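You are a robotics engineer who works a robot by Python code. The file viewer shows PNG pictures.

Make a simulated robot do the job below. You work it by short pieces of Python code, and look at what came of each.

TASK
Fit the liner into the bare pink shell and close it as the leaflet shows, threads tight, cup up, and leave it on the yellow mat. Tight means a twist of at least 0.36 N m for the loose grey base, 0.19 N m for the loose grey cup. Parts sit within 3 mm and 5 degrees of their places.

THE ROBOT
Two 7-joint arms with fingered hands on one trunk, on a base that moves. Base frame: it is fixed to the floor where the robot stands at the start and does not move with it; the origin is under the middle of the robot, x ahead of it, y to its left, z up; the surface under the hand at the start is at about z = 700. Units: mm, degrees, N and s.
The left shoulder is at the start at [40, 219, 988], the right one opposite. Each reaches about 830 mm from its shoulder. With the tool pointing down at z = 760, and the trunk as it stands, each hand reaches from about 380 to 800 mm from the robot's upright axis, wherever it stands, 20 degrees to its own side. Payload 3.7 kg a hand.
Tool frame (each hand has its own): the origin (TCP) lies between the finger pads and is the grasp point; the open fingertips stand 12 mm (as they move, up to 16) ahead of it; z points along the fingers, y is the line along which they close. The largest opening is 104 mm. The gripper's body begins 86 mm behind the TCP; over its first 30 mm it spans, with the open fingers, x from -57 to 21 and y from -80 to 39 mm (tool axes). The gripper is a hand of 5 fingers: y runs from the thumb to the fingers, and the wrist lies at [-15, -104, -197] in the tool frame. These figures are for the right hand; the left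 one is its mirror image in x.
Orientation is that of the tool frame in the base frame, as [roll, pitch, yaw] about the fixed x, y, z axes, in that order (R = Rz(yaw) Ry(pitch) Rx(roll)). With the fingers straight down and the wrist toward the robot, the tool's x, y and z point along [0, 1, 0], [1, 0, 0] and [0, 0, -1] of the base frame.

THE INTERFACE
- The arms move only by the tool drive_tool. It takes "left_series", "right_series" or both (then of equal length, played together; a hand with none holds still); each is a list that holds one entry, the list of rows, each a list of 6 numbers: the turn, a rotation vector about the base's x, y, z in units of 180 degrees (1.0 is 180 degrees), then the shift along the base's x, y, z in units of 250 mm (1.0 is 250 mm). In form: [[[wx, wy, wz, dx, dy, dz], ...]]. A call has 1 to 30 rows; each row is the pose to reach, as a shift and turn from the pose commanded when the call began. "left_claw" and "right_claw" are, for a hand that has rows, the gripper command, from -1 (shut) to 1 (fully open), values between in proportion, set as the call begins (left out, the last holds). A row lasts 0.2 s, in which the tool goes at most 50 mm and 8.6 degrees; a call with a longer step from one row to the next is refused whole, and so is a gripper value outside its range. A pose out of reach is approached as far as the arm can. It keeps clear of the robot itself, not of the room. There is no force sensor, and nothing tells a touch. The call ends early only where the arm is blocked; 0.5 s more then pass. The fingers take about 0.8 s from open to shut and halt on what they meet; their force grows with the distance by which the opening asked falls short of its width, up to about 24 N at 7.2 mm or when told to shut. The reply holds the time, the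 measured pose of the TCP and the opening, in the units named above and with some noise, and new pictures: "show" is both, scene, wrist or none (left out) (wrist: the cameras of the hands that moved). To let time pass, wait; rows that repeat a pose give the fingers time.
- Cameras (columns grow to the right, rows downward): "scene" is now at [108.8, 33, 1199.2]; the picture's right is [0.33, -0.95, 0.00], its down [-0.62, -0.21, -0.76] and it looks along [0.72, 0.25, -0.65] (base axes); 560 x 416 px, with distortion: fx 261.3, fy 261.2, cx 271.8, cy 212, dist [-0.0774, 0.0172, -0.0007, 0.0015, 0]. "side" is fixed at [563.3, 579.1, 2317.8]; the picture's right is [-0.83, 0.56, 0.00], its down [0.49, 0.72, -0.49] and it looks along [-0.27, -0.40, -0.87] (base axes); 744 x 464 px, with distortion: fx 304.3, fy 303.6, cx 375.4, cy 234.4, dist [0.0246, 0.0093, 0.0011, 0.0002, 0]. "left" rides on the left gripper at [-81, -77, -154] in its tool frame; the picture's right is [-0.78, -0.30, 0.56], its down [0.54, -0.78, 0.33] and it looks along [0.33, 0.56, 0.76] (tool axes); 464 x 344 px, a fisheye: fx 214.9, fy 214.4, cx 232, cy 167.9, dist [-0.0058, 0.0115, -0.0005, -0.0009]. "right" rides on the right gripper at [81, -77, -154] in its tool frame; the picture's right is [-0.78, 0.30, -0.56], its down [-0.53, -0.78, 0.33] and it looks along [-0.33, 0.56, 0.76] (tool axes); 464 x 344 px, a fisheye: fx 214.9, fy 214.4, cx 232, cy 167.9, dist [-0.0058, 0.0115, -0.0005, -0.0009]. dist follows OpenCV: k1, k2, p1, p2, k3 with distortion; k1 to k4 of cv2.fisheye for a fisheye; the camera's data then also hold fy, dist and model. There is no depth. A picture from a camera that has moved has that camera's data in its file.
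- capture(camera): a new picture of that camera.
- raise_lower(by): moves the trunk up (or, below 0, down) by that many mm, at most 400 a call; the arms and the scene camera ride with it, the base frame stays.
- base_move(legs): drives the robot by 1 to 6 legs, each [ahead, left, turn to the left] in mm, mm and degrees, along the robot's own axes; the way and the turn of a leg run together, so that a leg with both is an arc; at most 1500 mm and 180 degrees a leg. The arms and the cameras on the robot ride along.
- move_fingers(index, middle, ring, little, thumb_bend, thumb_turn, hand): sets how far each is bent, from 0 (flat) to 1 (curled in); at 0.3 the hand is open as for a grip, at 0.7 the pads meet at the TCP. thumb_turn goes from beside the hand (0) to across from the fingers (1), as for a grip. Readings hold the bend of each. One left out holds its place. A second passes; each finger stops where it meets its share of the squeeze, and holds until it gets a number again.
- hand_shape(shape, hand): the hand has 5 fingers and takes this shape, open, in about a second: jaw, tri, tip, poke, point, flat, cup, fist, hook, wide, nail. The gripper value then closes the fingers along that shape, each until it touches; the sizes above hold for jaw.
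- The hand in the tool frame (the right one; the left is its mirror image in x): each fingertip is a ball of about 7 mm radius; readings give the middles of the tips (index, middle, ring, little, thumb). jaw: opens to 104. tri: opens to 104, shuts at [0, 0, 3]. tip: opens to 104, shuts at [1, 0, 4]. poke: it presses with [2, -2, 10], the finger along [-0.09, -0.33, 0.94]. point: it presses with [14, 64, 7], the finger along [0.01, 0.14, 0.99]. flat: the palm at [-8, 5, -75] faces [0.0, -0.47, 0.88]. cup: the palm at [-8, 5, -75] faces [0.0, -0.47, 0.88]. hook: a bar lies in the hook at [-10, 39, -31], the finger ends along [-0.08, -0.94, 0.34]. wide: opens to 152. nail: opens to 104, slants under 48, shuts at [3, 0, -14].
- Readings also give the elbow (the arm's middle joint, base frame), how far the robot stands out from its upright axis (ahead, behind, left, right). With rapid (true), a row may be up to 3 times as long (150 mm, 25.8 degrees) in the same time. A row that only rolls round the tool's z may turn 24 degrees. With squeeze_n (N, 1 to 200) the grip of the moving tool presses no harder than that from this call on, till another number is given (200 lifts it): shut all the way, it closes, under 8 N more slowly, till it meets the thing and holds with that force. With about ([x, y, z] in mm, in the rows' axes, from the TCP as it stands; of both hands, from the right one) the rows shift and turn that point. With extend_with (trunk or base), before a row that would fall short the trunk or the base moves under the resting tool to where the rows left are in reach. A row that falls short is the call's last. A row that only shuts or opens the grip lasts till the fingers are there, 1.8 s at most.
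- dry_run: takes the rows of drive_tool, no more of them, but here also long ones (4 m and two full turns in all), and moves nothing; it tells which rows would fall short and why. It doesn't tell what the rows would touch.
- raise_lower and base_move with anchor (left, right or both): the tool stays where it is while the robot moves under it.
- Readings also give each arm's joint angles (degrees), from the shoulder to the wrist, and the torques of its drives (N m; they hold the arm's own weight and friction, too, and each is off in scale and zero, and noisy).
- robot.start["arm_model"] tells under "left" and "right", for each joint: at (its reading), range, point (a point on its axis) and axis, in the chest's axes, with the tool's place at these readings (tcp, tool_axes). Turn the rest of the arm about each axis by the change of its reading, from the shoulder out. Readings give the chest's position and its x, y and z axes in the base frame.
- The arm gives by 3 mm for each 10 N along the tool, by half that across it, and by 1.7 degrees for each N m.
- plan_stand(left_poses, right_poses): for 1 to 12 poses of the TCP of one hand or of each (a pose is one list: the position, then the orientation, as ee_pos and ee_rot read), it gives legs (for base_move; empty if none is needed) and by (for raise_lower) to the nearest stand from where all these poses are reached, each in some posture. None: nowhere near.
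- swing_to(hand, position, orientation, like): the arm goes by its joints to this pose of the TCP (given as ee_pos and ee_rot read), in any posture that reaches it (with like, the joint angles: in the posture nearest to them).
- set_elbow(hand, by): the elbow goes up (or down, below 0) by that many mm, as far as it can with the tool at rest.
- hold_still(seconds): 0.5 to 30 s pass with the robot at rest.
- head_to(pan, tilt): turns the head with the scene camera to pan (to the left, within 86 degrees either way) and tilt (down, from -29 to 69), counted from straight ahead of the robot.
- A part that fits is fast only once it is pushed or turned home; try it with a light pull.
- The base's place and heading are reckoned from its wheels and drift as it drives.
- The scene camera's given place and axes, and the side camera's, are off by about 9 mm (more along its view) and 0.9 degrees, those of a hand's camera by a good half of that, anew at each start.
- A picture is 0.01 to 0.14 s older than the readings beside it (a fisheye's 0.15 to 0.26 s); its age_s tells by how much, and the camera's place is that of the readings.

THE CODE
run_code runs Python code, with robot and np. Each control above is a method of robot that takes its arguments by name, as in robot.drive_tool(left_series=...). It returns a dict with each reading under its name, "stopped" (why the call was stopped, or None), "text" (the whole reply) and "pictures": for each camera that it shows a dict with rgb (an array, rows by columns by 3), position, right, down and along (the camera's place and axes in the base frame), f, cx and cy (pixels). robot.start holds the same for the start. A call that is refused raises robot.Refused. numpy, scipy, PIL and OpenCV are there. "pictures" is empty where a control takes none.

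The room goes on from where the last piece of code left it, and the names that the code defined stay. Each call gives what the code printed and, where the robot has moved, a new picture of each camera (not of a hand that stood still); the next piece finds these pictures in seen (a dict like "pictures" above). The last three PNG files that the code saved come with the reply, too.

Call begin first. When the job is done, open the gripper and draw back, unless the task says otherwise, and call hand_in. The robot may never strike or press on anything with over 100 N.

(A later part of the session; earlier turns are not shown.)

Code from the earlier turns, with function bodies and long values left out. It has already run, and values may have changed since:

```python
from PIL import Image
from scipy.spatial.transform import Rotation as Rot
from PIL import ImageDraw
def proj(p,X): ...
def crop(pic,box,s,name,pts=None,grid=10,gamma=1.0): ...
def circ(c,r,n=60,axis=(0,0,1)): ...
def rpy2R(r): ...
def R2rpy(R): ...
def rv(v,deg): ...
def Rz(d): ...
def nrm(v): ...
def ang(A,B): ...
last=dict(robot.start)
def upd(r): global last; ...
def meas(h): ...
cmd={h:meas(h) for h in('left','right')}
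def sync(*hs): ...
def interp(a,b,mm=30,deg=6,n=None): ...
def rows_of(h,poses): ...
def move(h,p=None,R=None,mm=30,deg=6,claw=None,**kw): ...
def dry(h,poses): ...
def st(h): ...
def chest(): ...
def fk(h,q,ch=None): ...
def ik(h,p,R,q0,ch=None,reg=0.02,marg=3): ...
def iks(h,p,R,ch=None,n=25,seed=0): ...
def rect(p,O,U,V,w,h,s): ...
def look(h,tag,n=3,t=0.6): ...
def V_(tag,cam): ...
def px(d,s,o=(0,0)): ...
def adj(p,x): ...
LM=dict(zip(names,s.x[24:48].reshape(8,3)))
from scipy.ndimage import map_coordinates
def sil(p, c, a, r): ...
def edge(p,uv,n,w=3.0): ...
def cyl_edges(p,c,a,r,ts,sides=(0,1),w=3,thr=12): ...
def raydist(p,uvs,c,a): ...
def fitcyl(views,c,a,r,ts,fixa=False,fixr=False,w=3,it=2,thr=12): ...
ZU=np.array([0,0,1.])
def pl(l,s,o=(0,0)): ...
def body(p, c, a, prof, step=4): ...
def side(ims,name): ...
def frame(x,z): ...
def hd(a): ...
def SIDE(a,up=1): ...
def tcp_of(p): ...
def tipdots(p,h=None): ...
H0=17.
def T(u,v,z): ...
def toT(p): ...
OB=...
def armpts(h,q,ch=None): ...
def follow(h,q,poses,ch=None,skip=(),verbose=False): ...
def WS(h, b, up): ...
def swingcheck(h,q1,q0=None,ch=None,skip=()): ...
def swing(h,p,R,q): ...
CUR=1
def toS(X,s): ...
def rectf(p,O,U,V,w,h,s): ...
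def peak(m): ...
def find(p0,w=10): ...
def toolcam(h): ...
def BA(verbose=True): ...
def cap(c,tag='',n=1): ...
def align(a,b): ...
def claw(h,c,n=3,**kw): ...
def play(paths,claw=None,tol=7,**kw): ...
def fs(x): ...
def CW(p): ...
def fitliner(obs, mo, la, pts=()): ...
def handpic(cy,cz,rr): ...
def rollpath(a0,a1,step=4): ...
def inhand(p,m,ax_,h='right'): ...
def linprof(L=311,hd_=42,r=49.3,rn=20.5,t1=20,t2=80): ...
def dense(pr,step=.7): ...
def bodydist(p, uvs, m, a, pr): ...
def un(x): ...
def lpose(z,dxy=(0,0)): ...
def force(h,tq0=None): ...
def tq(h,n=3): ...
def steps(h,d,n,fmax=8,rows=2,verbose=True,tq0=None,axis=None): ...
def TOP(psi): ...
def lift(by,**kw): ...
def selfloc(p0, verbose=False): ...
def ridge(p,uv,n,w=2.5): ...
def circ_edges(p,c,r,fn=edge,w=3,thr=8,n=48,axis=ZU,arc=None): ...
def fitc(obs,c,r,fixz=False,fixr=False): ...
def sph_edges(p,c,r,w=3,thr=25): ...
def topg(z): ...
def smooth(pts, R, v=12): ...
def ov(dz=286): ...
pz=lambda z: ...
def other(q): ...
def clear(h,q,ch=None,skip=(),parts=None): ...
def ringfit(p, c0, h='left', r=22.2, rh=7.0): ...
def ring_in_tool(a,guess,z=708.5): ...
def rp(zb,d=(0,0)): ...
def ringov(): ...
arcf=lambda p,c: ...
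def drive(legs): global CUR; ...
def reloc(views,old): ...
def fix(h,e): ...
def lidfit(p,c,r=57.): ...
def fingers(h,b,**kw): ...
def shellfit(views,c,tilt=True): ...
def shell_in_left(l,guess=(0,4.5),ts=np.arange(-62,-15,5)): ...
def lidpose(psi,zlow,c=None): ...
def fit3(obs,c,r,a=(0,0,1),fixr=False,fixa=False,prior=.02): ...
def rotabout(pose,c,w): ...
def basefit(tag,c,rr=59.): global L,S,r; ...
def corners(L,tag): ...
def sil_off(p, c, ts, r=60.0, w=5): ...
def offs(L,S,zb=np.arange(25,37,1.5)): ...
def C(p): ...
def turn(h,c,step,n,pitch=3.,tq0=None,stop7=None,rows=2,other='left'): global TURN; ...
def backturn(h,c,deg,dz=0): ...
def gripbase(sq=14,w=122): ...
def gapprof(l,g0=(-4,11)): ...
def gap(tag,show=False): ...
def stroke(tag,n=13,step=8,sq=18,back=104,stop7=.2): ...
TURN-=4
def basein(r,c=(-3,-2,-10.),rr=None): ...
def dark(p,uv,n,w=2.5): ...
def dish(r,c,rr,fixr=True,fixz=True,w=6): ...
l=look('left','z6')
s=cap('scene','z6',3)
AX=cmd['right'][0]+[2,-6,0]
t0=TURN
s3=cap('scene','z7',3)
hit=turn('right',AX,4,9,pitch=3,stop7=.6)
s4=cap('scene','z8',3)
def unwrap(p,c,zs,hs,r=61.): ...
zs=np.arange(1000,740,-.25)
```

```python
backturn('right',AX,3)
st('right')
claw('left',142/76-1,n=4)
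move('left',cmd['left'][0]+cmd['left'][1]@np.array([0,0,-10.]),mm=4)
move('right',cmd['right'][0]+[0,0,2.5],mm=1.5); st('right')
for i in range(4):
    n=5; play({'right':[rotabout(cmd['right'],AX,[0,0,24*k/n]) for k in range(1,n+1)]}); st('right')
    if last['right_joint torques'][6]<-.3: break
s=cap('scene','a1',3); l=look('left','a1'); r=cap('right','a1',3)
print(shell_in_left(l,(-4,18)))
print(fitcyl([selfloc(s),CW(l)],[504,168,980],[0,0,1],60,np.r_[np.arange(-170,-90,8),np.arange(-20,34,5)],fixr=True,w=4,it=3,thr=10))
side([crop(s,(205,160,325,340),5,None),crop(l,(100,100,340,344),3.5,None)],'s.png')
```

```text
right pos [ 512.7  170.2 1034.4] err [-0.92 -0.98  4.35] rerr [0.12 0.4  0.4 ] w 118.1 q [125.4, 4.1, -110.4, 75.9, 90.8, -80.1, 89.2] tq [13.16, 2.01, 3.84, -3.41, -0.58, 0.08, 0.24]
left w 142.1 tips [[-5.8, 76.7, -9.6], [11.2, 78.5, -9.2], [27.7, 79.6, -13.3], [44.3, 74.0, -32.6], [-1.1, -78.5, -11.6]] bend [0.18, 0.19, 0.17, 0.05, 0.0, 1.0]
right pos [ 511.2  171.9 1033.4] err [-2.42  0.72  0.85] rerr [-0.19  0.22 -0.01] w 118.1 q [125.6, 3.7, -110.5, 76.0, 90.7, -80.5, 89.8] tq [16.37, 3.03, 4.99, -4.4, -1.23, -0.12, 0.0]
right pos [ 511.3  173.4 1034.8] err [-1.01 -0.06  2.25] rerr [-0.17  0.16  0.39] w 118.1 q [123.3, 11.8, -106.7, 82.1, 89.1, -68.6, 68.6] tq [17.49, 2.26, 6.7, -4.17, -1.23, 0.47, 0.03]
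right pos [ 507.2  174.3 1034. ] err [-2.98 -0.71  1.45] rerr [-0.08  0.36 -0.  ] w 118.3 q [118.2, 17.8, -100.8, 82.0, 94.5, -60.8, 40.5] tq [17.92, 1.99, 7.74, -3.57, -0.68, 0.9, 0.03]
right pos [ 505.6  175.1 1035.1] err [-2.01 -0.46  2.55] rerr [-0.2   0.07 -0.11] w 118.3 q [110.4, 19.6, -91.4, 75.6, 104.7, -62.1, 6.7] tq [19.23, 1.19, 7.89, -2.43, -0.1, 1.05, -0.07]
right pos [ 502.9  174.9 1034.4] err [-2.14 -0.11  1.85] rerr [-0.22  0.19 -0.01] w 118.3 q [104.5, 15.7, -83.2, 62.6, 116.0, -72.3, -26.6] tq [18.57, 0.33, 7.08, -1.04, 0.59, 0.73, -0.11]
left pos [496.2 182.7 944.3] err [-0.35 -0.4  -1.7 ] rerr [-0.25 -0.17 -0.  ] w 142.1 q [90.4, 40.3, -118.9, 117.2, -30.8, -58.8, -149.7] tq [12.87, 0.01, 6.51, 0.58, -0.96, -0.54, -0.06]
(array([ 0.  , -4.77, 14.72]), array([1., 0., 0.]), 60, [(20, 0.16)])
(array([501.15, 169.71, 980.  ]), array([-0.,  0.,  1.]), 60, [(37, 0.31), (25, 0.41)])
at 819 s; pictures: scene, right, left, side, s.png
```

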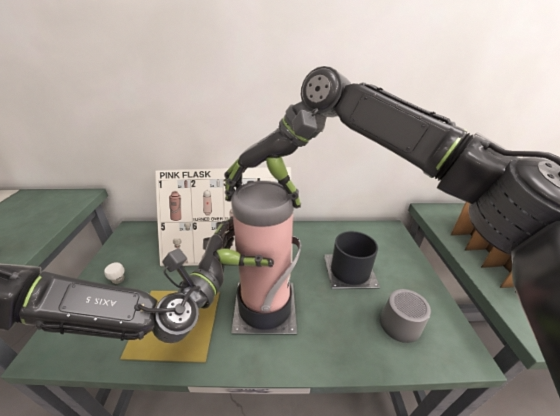

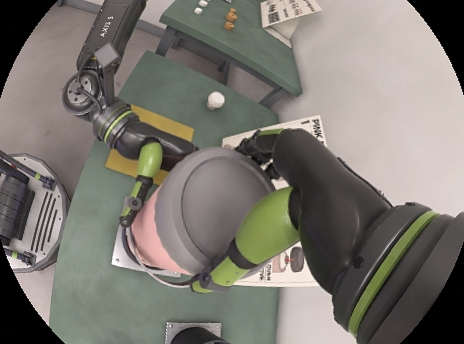

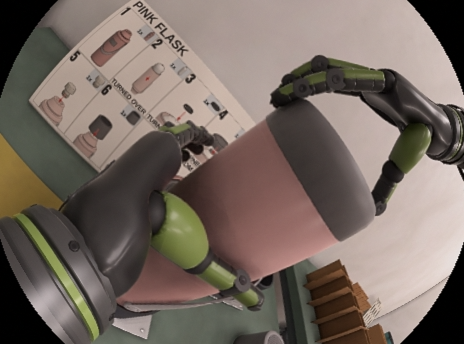

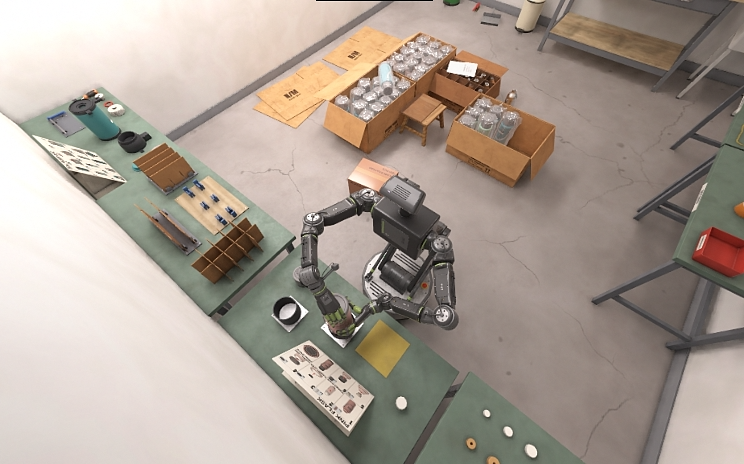

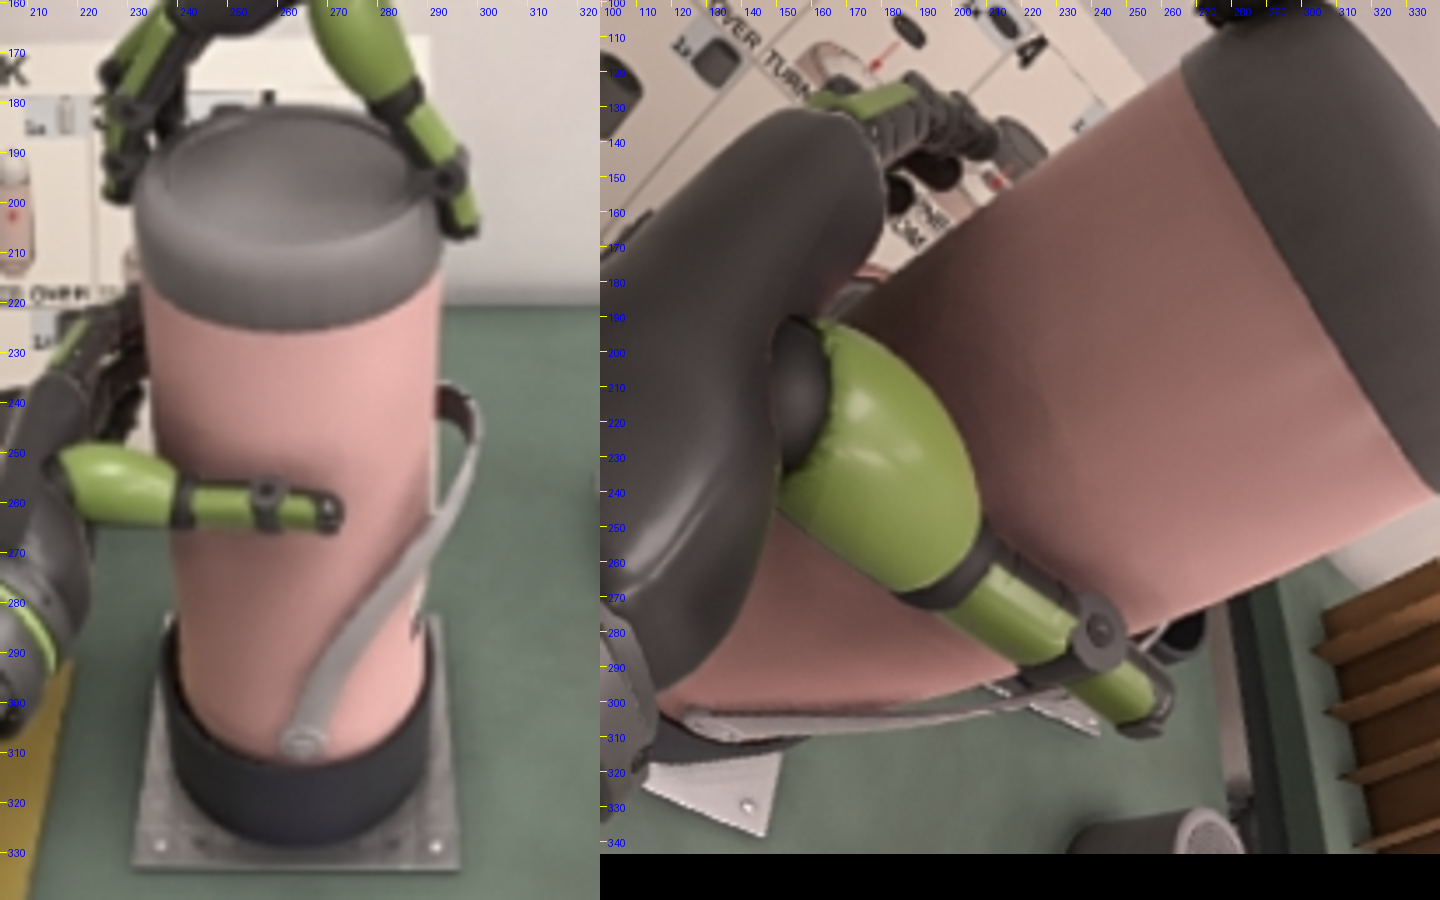

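```python
MAT=np.mean([toS(LM['M%d'%i],CUR) for i in(1,2,3,4)],0).ravel(); print(MAT,toT(MAT))
FC=np.array([0,-4.,9.])
def fpose(c,b,roll):
    f=np.array([np.cos(np.radians(H0+b)),np.sin(np.radians(H0+b)),0]); R=Rot.from_rotvec(-np.radians(roll)*f).as_matrix()@WS('left',b,1)
    return np.array(c,float)-R@FC,R
def flippath(c0,cm,b1,zr=1010,b0=-25,n=45,zend=860):
    P_=[fpose([c0[0],c0[1],z],b0,0) for z in np.linspace(905,zr,8)]
    for k in range(1,n+1):
        t=k/n; P_.append(fpose([c0[0]+(cm[0]-c0[0])*t,c0[1]+(cm[1]-c0[1])*t,zr],b0+(b1-b0)*t,180*t))
    P_+=[fpose([cm[0],cm[1],z],b1,180) for z in np.linspace(zr,zend,8)]
    return P_
print(np.abs(fpose([0,0,0],-10,180)[1]-WS('left',-10,-1)).max())
q0=np.array(last['left_joint angles'])
for b1 in(-40,-25,-15,0,15):
    P_=flippath([503,170],MAT,b1,zend=847)
    q,mm,cl,Q=follow('left',q0,P_,skip=('shell',)); print(b1,None if q is None else q.round(0),round(mm,1),cl,len(Q)); 
    if q is not None: print('   mid',Q[30].round(0),'top',Q[52].round(0),'elbow',fk('left',q)[2][3].round(0))
```

```text
[389.43 378.86 703.91] [483.18 248.45 703.91]
5.623308829834721e-16
-40 [  23.   76.  -58.  115. -116.  -24.   88.] 11.6 (36, 'cam', 'table') 61
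   mid [ 71.  65. -90. 129. -32. -33. -71.] top [ 34.  89. -43. 129. -92.  -7.  86.] elbow [-83. 518. 989.]
-25 [ 37.  73. -77. 123. -68. -37.  39.] 5.2 (41, 'cam', 'table') 61
   mid [ 72.  61. -93. 131. -27. -47. -77.] top [ 60.  84. -70. 138. -17. -30.   9.] elbow [-58. 519. 985.]
-15 [ 37.  68. -77. 126. -54. -50.  23.] 2.0 (42, 'cam', 'table') 61
   mid [ 71.  58. -93. 132. -25. -57. -80.] top [ 59.  76. -68. 142. -11. -49.  -0.] elbow [-39. 513. 961.]
0 [ 35.  56. -74. 126. -45. -69.   8.] 1.8 (40, 'cam', 'table') 61
   mid [ 70.  52. -92. 133. -23. -70. -83.] top [ 55.  60. -63. 142. -11. -77. -11.] elbow [ -3. 489. 914.]
15 [ 34.  43. -71. 122. -44. -86.  -1.] 7.5 (35, 'cam', 'table') 61
   mid [ 69.  45. -91. 132. -22. -82. -86.] top [ 51.  43. -58. 137. -21. -97. -22.] elbow [ 37. 451. 871.]
at 819 s; pictures: none, as the robot has not moved
```

```python
def flippath(c0,cr,cm,b1,zr=1005,b0=-25,n=45,zend=860):
    P_=[fpose([c0[0],c0[1],z],b0,0) for z in np.linspace(905,zr,8)]
    for k in range(1,n+1):
        t=k/n; P_.append(fpose([c0[0]+(cr[0]-c0[0])*t,c0[1]+(cr[1]-c0[1])*t,zr-30*t],b0+(b1-b0)*t,180*t))
    P_+=[fpose(np.array([cr[0],cr[1],zr-30])*(1-t)+t*np.array([cm[0],cm[1],885]),b1,180) for t in np.linspace(0,1,8)]
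    P_+=[fpose([cm[0],cm[1],z],b1,180) for z in np.linspace(885,zend,4)]
    return P_
for b1 in(-25,-15,0):
    P_=flippath([503,170],T(555,215,0),MAT,b1,zend=847)
    q,mm,cl,Q=follow('left',q0,P_,skip=('shell',)); print(b1,None if q is None else q.round(0),round(mm,1),cl,len(Q)); 
R=cmd['left'][1]
move('left',cmd['left'][0]+[0,0,-38],mm=8)
move('left',cmd['left'][0]+R@np.array([0,-1.8,10.5]),mm=3)
l=look('left','a2'); c=shell_in_left(l,(-3,4),ts=np.arange(-90,-20,6))[0]; print(c)
claw('left',128/76-1,n=4)
tqL0=tq('left',2)
play({'left':interp(cmd['left'],(cmd['left'][0]+R@np.array([0,0,-2.]),R),n=3)+[(cmd['left'][0]+R@np.array([0,0,-2.]),R)]*4},{'left':-1},squeeze_n=200)
l=look('left','a3'); c=shell_in_left(l,(-3,7),ts=np.arange(-90,-20,6))[0]; print(c,last['left_fingertips'],last['left_bend']); st('right'); print(force('left',tqL0))
s=cap('scene','a3',3)
side([crop(s,(205,160,325,340),5,None),crop(l,(100,100,340,344),3.5,None)],'s.png')
```

```text
-25 [ 14.  70. -50. 123. -67. -29.  33.] 15.6 (41, 'cam', 'table') 65
-15 [ 25.  66. -63. 126. -53. -45.  19.] 12.7 (42, 'cam', 'table') 65
0 [ 28.  55. -66. 126. -46. -66.   5.] 12.5 (40, 'cam', 'table') 65
left pos [502.6 174.3 906.7] err [-0.1 -0.1 -1.3] rerr [-0.13 -0.16 -0.2 ] w 142.1 q [84.5, 37.1, -119.0, 112.2, -35.8, -60.2, -147.4] tq [13.33, 0.61, 6.62, 1.0, -0.94, -0.62, -0.08]
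[ 0.   -2.51  4.81]
left w 128.2 tips [[-5.7, 70.9, -4.3], [11.2, 71.8, -3.8], [27.9, 71.7, -6.6], [41.7, 65.4, -24.8], [0.7, -71.9, -5.5]] bend [0.23, 0.23, 0.22, 0.19, 0.0, 1.0]
left pos [500.8 176.7 907.6] err [-0.49  0.89 -0.4 ] rerr [ 0.36 -0.71 -0.3 ] w 108.4 q [84.5, 37.8, -119.3, 112.2, -37.0, -59.9, -147.2] tq [13.98, -1.99, 7.79, 2.28, -0.99, -0.06, 0.24]
[ 0.   -3.65  9.62] [[-6.7, 60.6, 1.7], [10.9, 61.2, 3.0], [27.3, 59.4, -1.3], [43.4, 54.6, -18.3], [-1.0, -66.6, -1.0]] [0.29, 0.29, 0.3, 0.33, 0.38, 0.97]
right pos [ 503.4  174.7 1034.7] err [-1.64 -0.31  2.15] rerr [-0.12  0.19  0.19] w 118.2 q [104.5, 15.6, -83.2, 62.3, 116.1, -72.6, -27.0] tq [17.74, -0.95, 6.52, -0.23, 0.86, 0.86, 0.11]
[-1.46  4.03 -2.82  0.17 -0.72 -0.17]
at 827 s; pictures: scene, left, side, s.png
```

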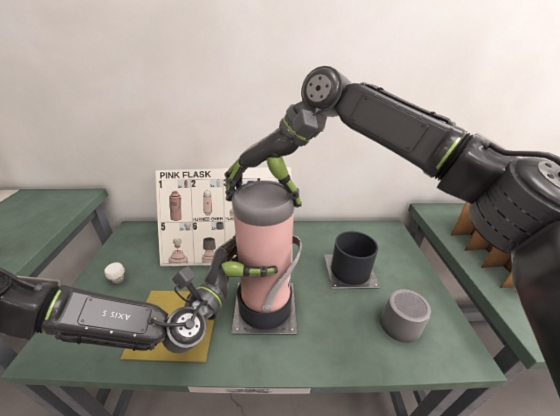

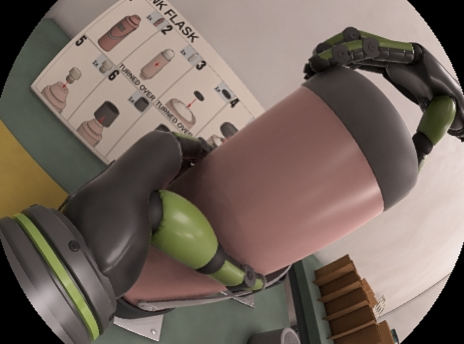

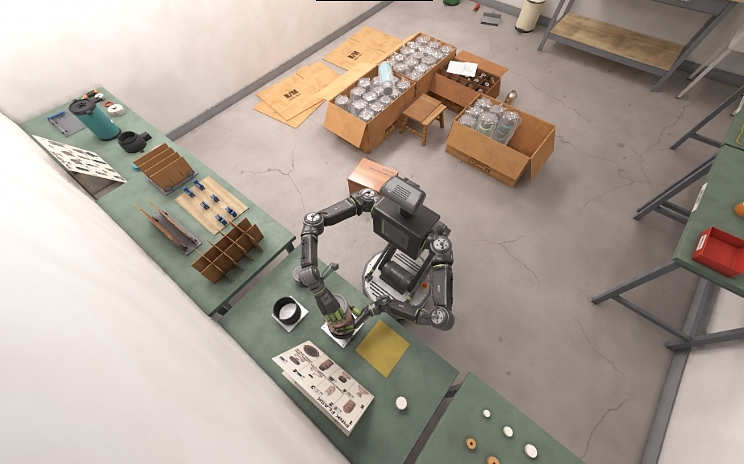

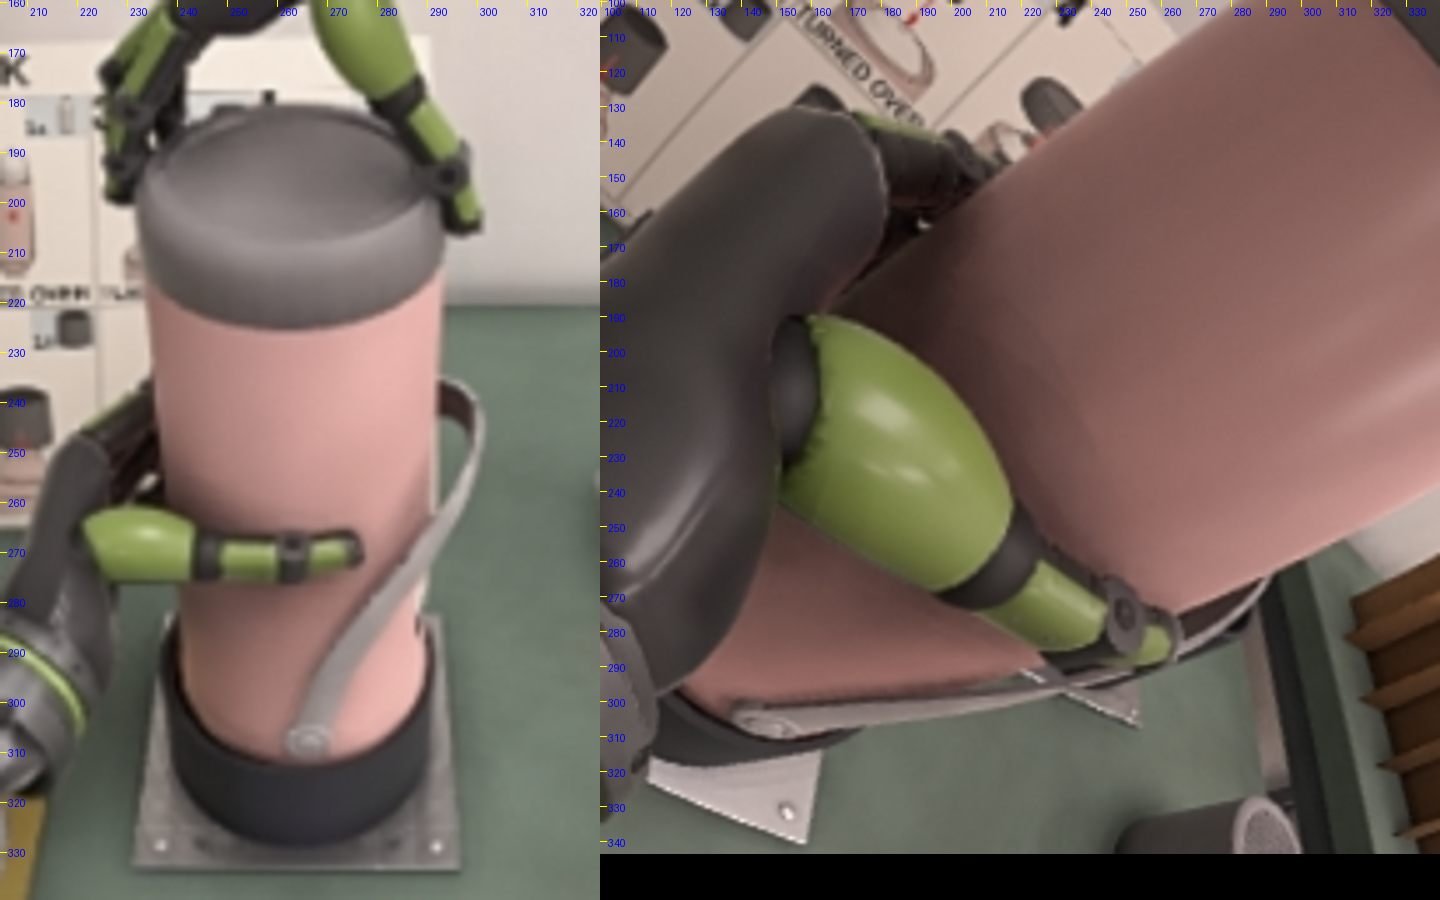

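```python
claw('right',1,n=4); move('right',cmd['right'][0]+[0,0,50],mm=10)
move('right',T(500,-270,1085),TOP(10),mm=30,deg=6); st('right')
def inhand(tag,g=(-4,9.6)):
    l=look('left',tag,3,t=.5); q=ringfit(l,None,'left'); c,a,r,rep=fitcyl([q],[0,g[0],g[1]],[1,0,0],60,np.arange(-105,-14,5),fixr=True,w=7,it=3,thr=10)
    c0=shell_in_left(l,g,ts=np.arange(-50,-14,4))[0]
    xs=np.arange(-135,-85,.1); v=q['position']-c0; th=np.arctan2(v[2],v[1])+np.radians(np.arange(-20,21,5.))
    X=np.concatenate([np.c_[xs,c0[1]+60*np.cos(t)+0*xs,c0[2]+60*np.sin(t)+0*xs] for t in th]); uv=proj(q,X); im=np.asarray(l['rgb'],float)
    red=map_coordinates(im[...,0]-im[...,2],[uv[:,1],uv[:,0]],order=1).reshape(len(th),-1).mean(0); g_=red[20:]-red[:-20]
    print(tag,'c',c.round(1),'tilt',np.degrees(a[1:]).round(1),rep,'near',c0.round(1),'seam x %.1f'%xs[10+g_.argmax()],'tips',last['left_fingertips'],last['left_bend']); return l
l=inhand('b0'); tqL0=np.array(last['left_joint torques'])
move('left',cmd['left'][0]+[0,0,16],mm=2)
l=inhand('b1'); print(force('left',tqL0))
upd(robot.hold_still(seconds=3)); l=inhand('b2')
s=cap('scene','b2',3)
side([crop(s,(205,160,325,340),5,None),crop(l,(100,60,400,344),3,None)],'s.png')
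```

```text
right w 151.8 tips [[5.5, 82.7, -14.1], [-11.2, 83.2, -13.4], [-27.5, 83.0, -17.2], [-45.6, 77.6, -37.8], [0.2, -83.3, -15.6]] bend [0.14, 0.16, 0.13, 0.0, 0.0, 1.0]
right pos [ 558.  -114.1 1086.1] err [ 0.91 -2.08  1.1 ] rerr [ 0.13 -0.04  0.1 ] w 151.8 q [124.5, 56.0, -96.5, 95.1, 92.8, -77.9, 30.4] tq [11.53, -4.23, 5.98, -1.46, -0.44, 0.43, -0.07]
left pos [502.1 176.8 907.4] err [ 0.81  0.99 -0.6 ] rerr [ 0.62 -0.33  0.1 ] w 106.7 q [84.9, 37.5, -119.2, 112.3, -35.9, -60.1, -147.9] tq [13.07, -2.02, 7.1, 2.36, -1.1, 0.06, 0.32]
b0 c [ 0.  -3.9  9.9] tilt [-1.2 -2.2] [(37, 0.07)] near [ 0.  -3.2 11. ] seam x -108.7 tips [[-7.1, 61.7, 1.2], [11.4, 62.3, 4.2], [26.3, 60.1, 0.8], [42.1, 56.1, -17.5], [-2.3, -65.0, -1.1]] [0.28, 0.29, 0.3, 0.33, 0.36, 0.96]
left pos [501.  177.1 924.7] err [-0.29  1.29  0.7 ] rerr [ 0.07  0.19 -0.1 ] w 106.6 q [87.1, 38.7, -118.5, 114.4, -33.2, -59.1, -149.0] tq [16.65, -0.21, 10.06, 1.16, -2.01, -1.42, 0.26]
b1 c [ 0.  -4.  10.3] tilt [-1.5 -2.6] [(37, 0.06)] near [ 0.  -3.2 11.6] seam x -108.1 tips [[-5.9, 61.5, 2.8], [11.8, 61.3, 3.7], [27.2, 59.8, -0.1], [42.5, 53.6, -18.0], [-0.9, -66.5, -2.0]] [0.29, 0.29, 0.3, 0.33, 0.35, 0.96]
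[-0.26 -3.21 -6.41 -0.3   0.27 -0.03]
left pos [501.  177.1 924.7] err [-0.29  1.29  0.7 ] rerr [ 0.07  0.19 -0.1 ] w 106.1 q [87.1, 38.7, -118.5, 114.4, -33.1, -59.1, -149.0] tq [16.6, 0.04, 10.13, 1.17, -2.02, -1.41, 0.27]
b2 c [ 0.  -4.1 10.4] tilt [-1.2 -2.9] [(38, 0.09)] near [ 0.  -3.5 11.6] seam x -107.9 tips [[-5.9, 61.5, 2.8], [11.8, 61.3, 3.7], [27.2, 59.8, -0.1], [43.6, 54.4, -18.3], [0.1, -66.2, -0.9]] [0.28, 0.29, 0.3, 0.33, 0.35, 0.96]
at 841 s; pictures: scene, right, left, side, s.png
```

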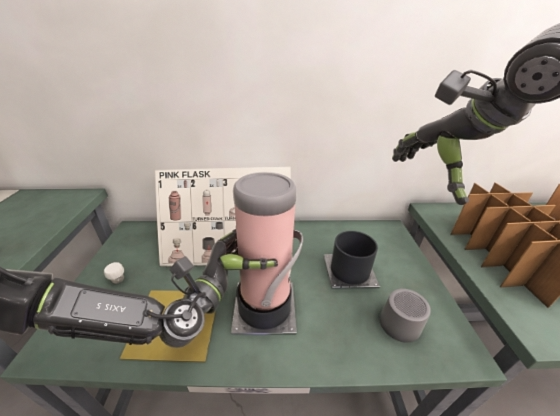

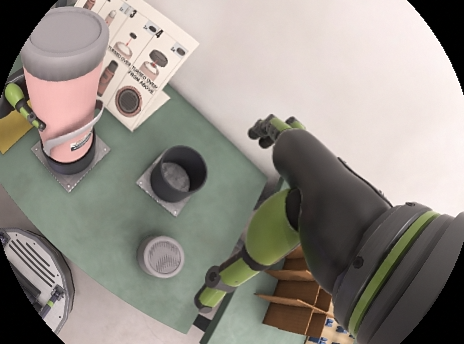

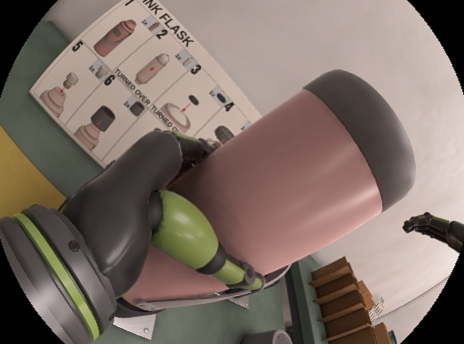

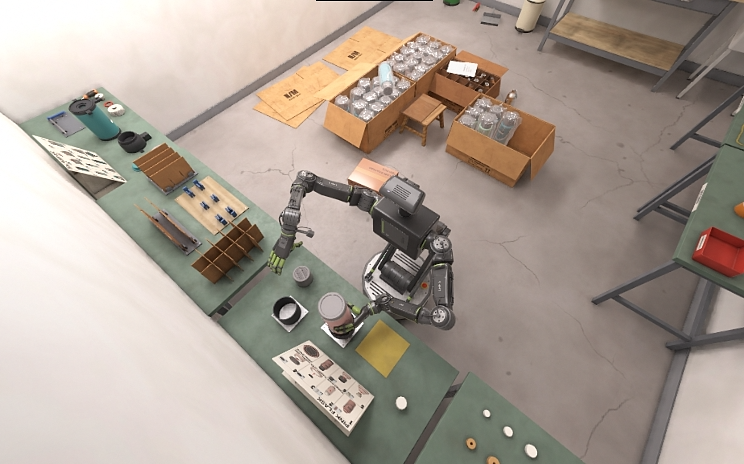

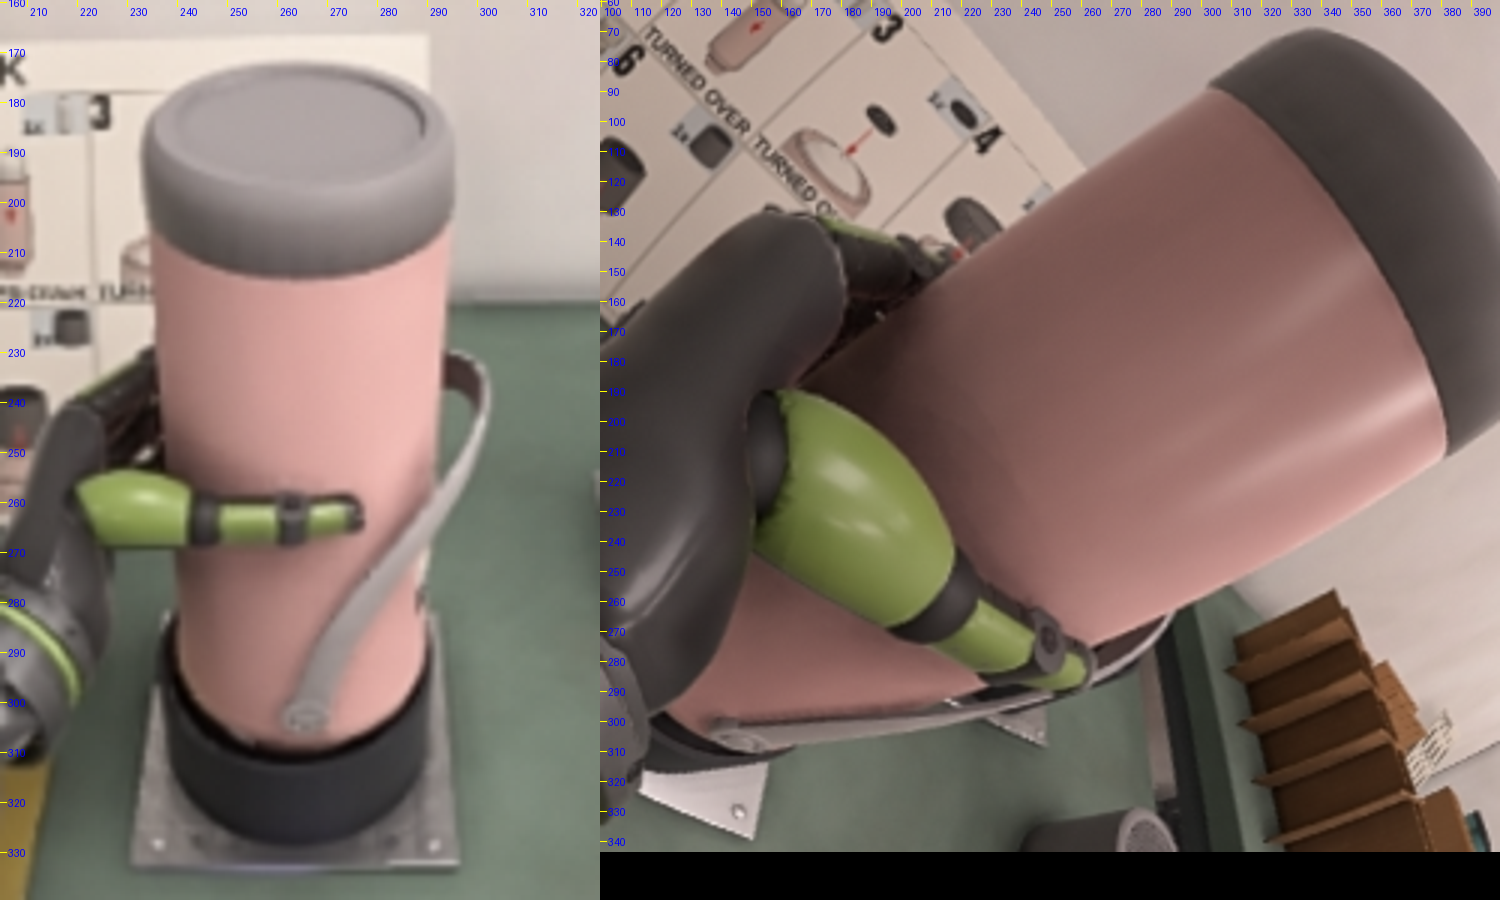

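```python
p0=cmd['left'][0].copy()
move('left',[p0[0],p0[1],980],mm=5); move('left',[p0[0],p0[1],1005],mm=8)
l=inhand('c0')
cS=cmd['left'][0]+cmd['left'][1]@FC; cR=T(555,215,0); b1=-20
def rollpose(t): return fpose([cS[0]+(cR[0]-cS[0])*t,cS[1]+(cR[1]-cS[1])*t,cS[2]-30*t],-25+(b1+25)*t,180*t)
def ease(a,b,n): return [a+(b-a)*(.5-.5*np.cos(np.pi*k/n)) for k in range(1,n+1)]
play({'left':[rollpose(t) for t in ease(0,40/180,12)]})
l=inhand('c1'); s=cap('scene','c1',3)
side([crop(s,(150,100,380,340),3.5,None),crop(l,(100,60,400,344),3,None)],'s.png')
```

```text
left pos [ 500.9  177.3 1005.2] err [-0.39  1.49  0.2 ] rerr [ 0.07  0.19 -0.1 ] w 105.6 q [97.8, 41.2, -116.0, 120.5, -20.3, -56.7, -154.7] tq [16.09, -0.67, 10.49, -0.19, -2.06, -1.17, 0.28]
c0 c [-0.  -4.4 11.3] tilt [-1.1 -2.7] [(34, 0.07)] near [ 0.  -3.8 13.1] seam x -108.0 tips [[-5.9, 61.5, 2.8], [11.8, 61.3, 3.7], [27.5, 59.0, 0.3], [42.8, 54.1, -18.1], [0.0, -67.0, -1.4]] [0.29, 0.29, 0.3, 0.33, 0.34, 0.96]
left pos [492.6 218.8 992. ] err [-0.06  0.33 -0.8 ] rerr [-0.1   0.01  0.09] w 105.7 q [82.1, 47.8, -104.0, 120.4, -26.2, -52.8, -122.0] tq [15.41, 0.07, 10.48, 1.78, -2.09, -0.83, 0.21]
c1 c [-0.  -3.7 11.3] tilt [-0.4 -4.1] [(36, 0.13)] near [ 0.  -1.1 16.9] seam x -108.4 tips [[-5.9, 61.5, 2.8], [11.0, 60.8, 4.1], [28.5, 59.7, -0.7], [43.4, 54.9, -17.8], [-0.2, -65.9, -1.3]] [0.28, 0.29, 0.29, 0.34, 0.34, 0.97]
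at 849 s; pictures: scene, left, side, s.png
```

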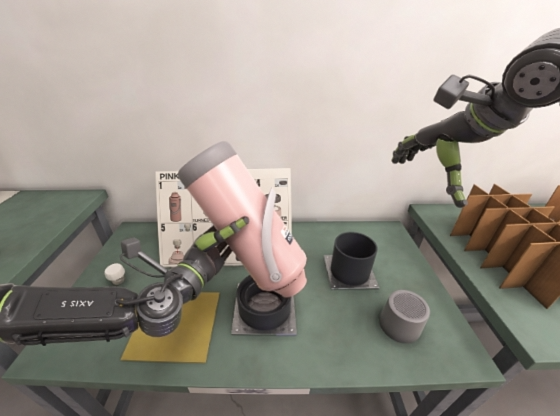

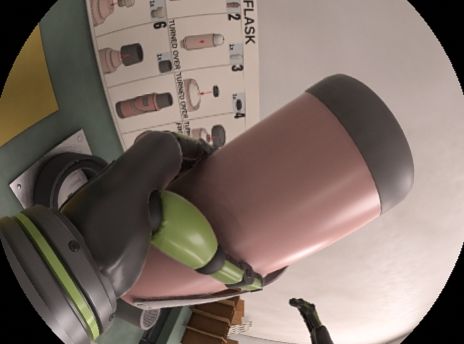

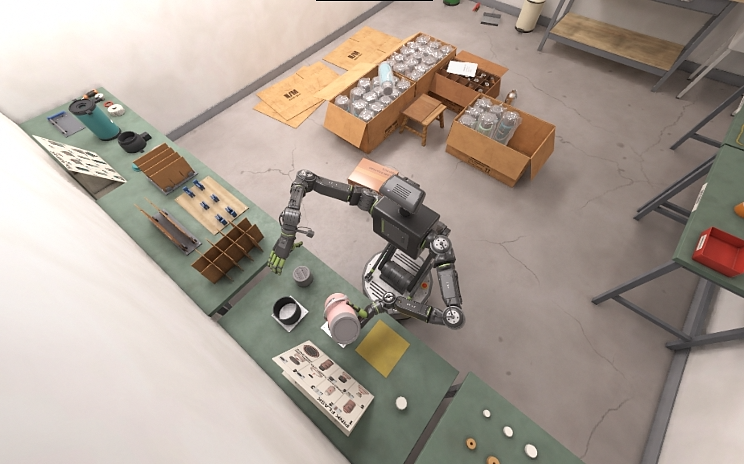

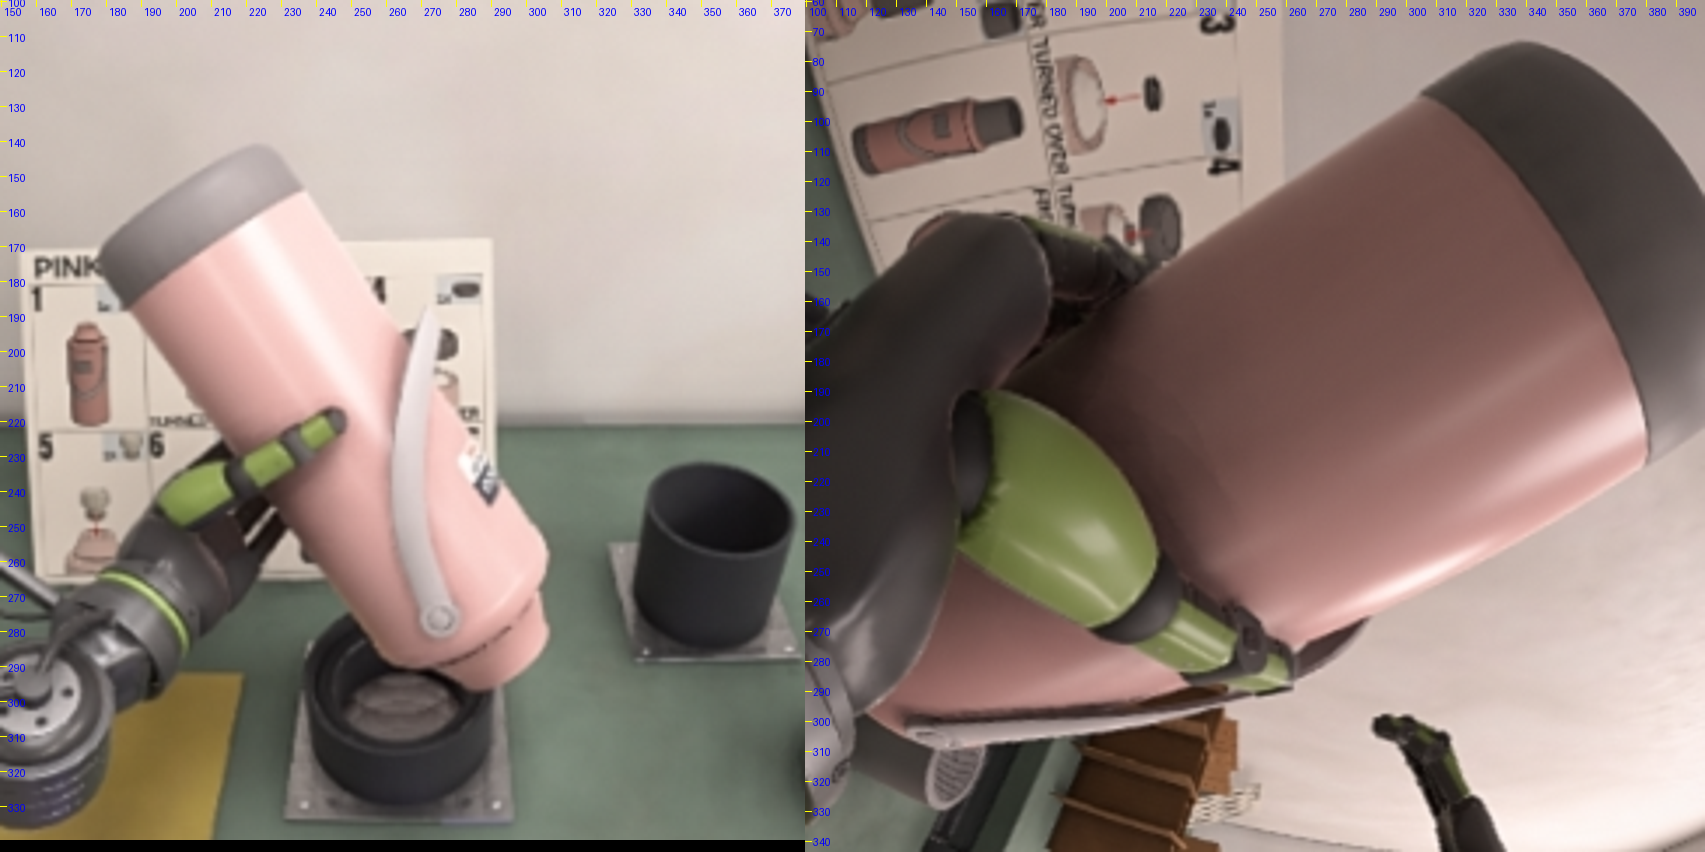

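```python
ok=play({'left':[rollpose(t) for t in ease(40/180,1,30)]}); print(ok)
l=inhand('c2',(-4,11)); s=cap('scene','c2',3); r=cap('right','c2',3)
side([crop(s,(60,100,290,360),3.5,None),crop(l,(100,60,400,344),3,None)],'s.png')
```

```text
True
left pos [464.  361.5 974.5] err [ 1.34  1.98 -0.5 ] rerr [-0.01 -0.1   0.1 ] w 106.2 q [49.7, 61.8, -60.1, 125.3, -12.6, -38.2, -7.6] tq [13.41, 4.22, 10.45, 3.34, -1.98, 0.41, -0.22]
c2 c [-0.  -2.8 12.7] tilt [-1.8  2.3] [(35, 0.17)] near [ 0.  -2.1 10.9] seam x -110.1 tips [[-8.2, 61.6, 1.8], [8.5, 61.5, 4.4], [24.9, 58.5, 0.1], [42.9, 58.0, -20.3], [-4.4, -64.8, -0.4]] [0.28, 0.29, 0.3, 0.3, 0.35, 0.95]
at 857 s; pictures: scene, left, side, s.png
```

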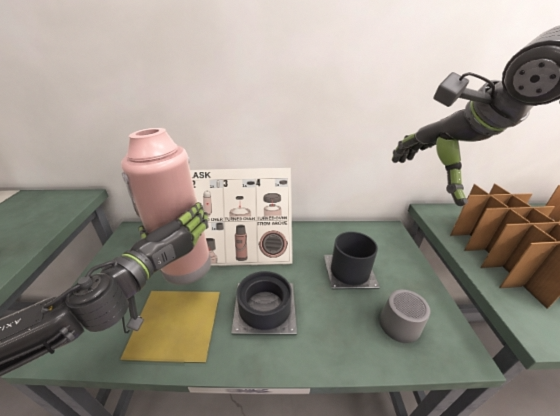

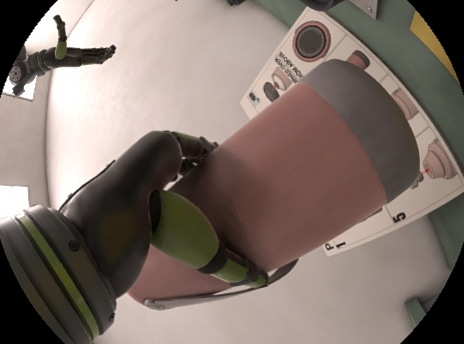

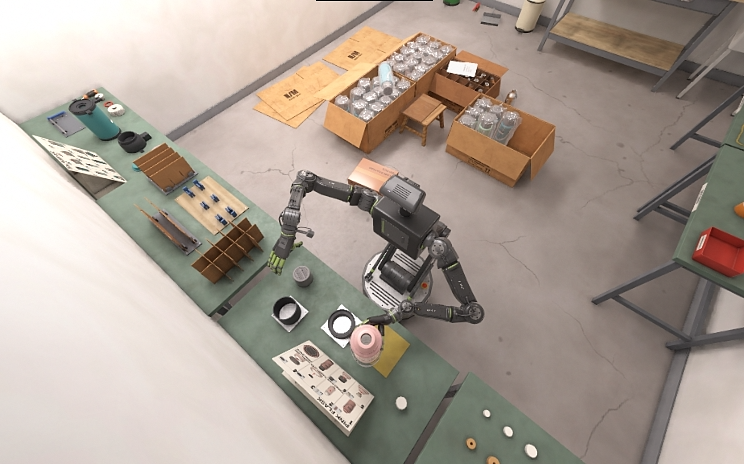

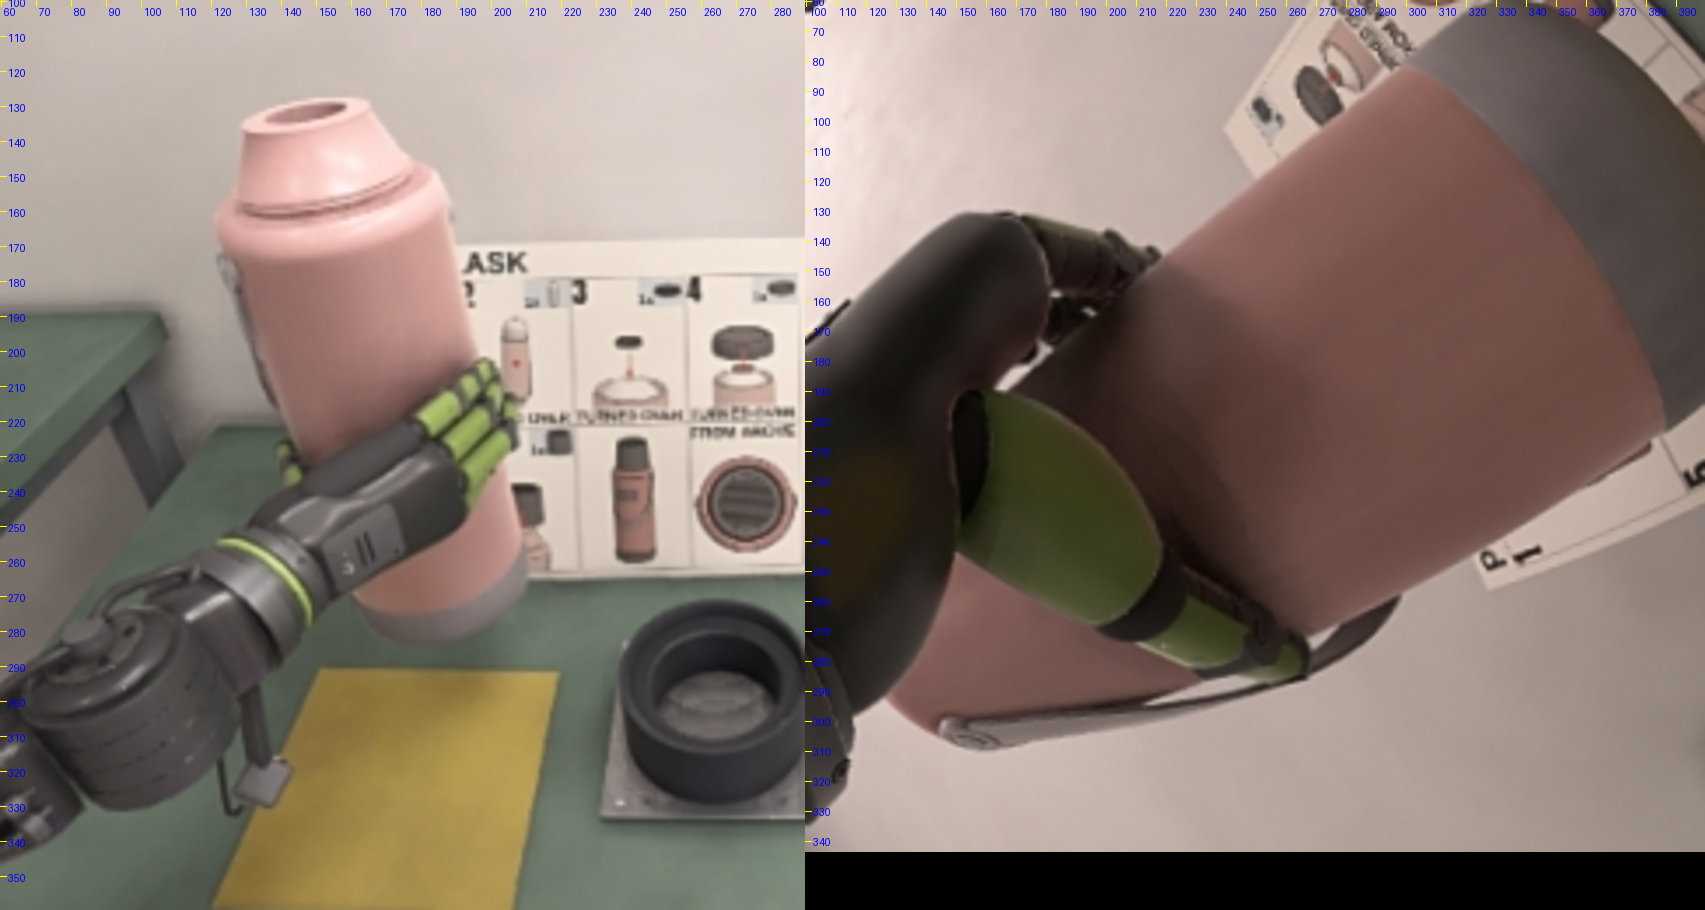

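```python
FC=np.array([0,-2.8,12.7]); aF=nrm([1,np.radians(-1.8),np.radians(2.3)])
R=cmd['left'][1]; w=np.cross(R@aF,ZU); R2=Rot.from_rotvec(w).as_matrix()@R
pa=np.array([MAT[0],MAT[1],885])-R2@FC
play({'left':[(cmd['left'][0]+(pa-cmd['left'][0])*t,Rot.from_rotvec(w*t).as_matrix()@R) for t in ease(0,1,14)]})
move('left',pa-[0,0,19],mm=5)
l=inhand('c3',(-3,12.7)); s=cap('scene','c3',3); r=cap('right','c3',3)
vs=[selfloc(s),selfloc(r),CW(l)]
np.set_printoptions(precision=3,suppress=True)
for V in(vs[:2],vs): fit=fitcyl(V,[MAT[0],MAT[1],866],[0,0,1],60,np.r_[np.arange(-105,-20,6),np.arange(60,115,5)],fixr=True,w=5,it=3,thr=10); print(fit)
np.set_printoptions(precision=2,suppress=True)
c,a=fit[0],fit[1]
P_=np.r_[circ(c+a*-110,60,40,a),circ(c+a*115,60,40,a)]
side([crop(vs[0],(60,140,260,380),4,None,pts=P_),crop(vs[1],(0,0,160,192),5,None,pts=P_)],'s.png')
```

```text
left pos [380.2 370.2 865.7] err [-0.27  0.75  0.3 ] rerr [-0.27  0.2  -0.1 ] w 106.2 q [19.9, 69.1, -56.4, 127.1, -56.8, -37.9, 20.5] tq [9.96, 8.12, 8.82, 5.67, -1.83, -1.08, -0.24]
c3 c [ 0.  -3.3 12.1] tilt [-2.5  1.9] [(37, 0.11)] near [ 0.  -1.9 11. ] seam x -110.1 tips [[-8.2, 61.6, 1.8], [8.8, 61.2, 4.3], [24.9, 58.5, 0.1], [42.9, 58.0, -20.3], [-4.4, -64.8, -0.4]] [0.28, 0.29, 0.3, 0.3, 0.35, 0.95]
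(array([388.027, 379.526, 865.997]), array([0.01 , 0.009, 1.   ]), 60, [(30, 0.99), (15, 0.08)])
(array([387.908, 379.487, 866.003]), array([0.009, 0.009, 1.   ]), 60, [(33, 0.83), (15, 0.11), (35, 0.19)])
at 862 s; pictures: scene, left, side, s.png
```

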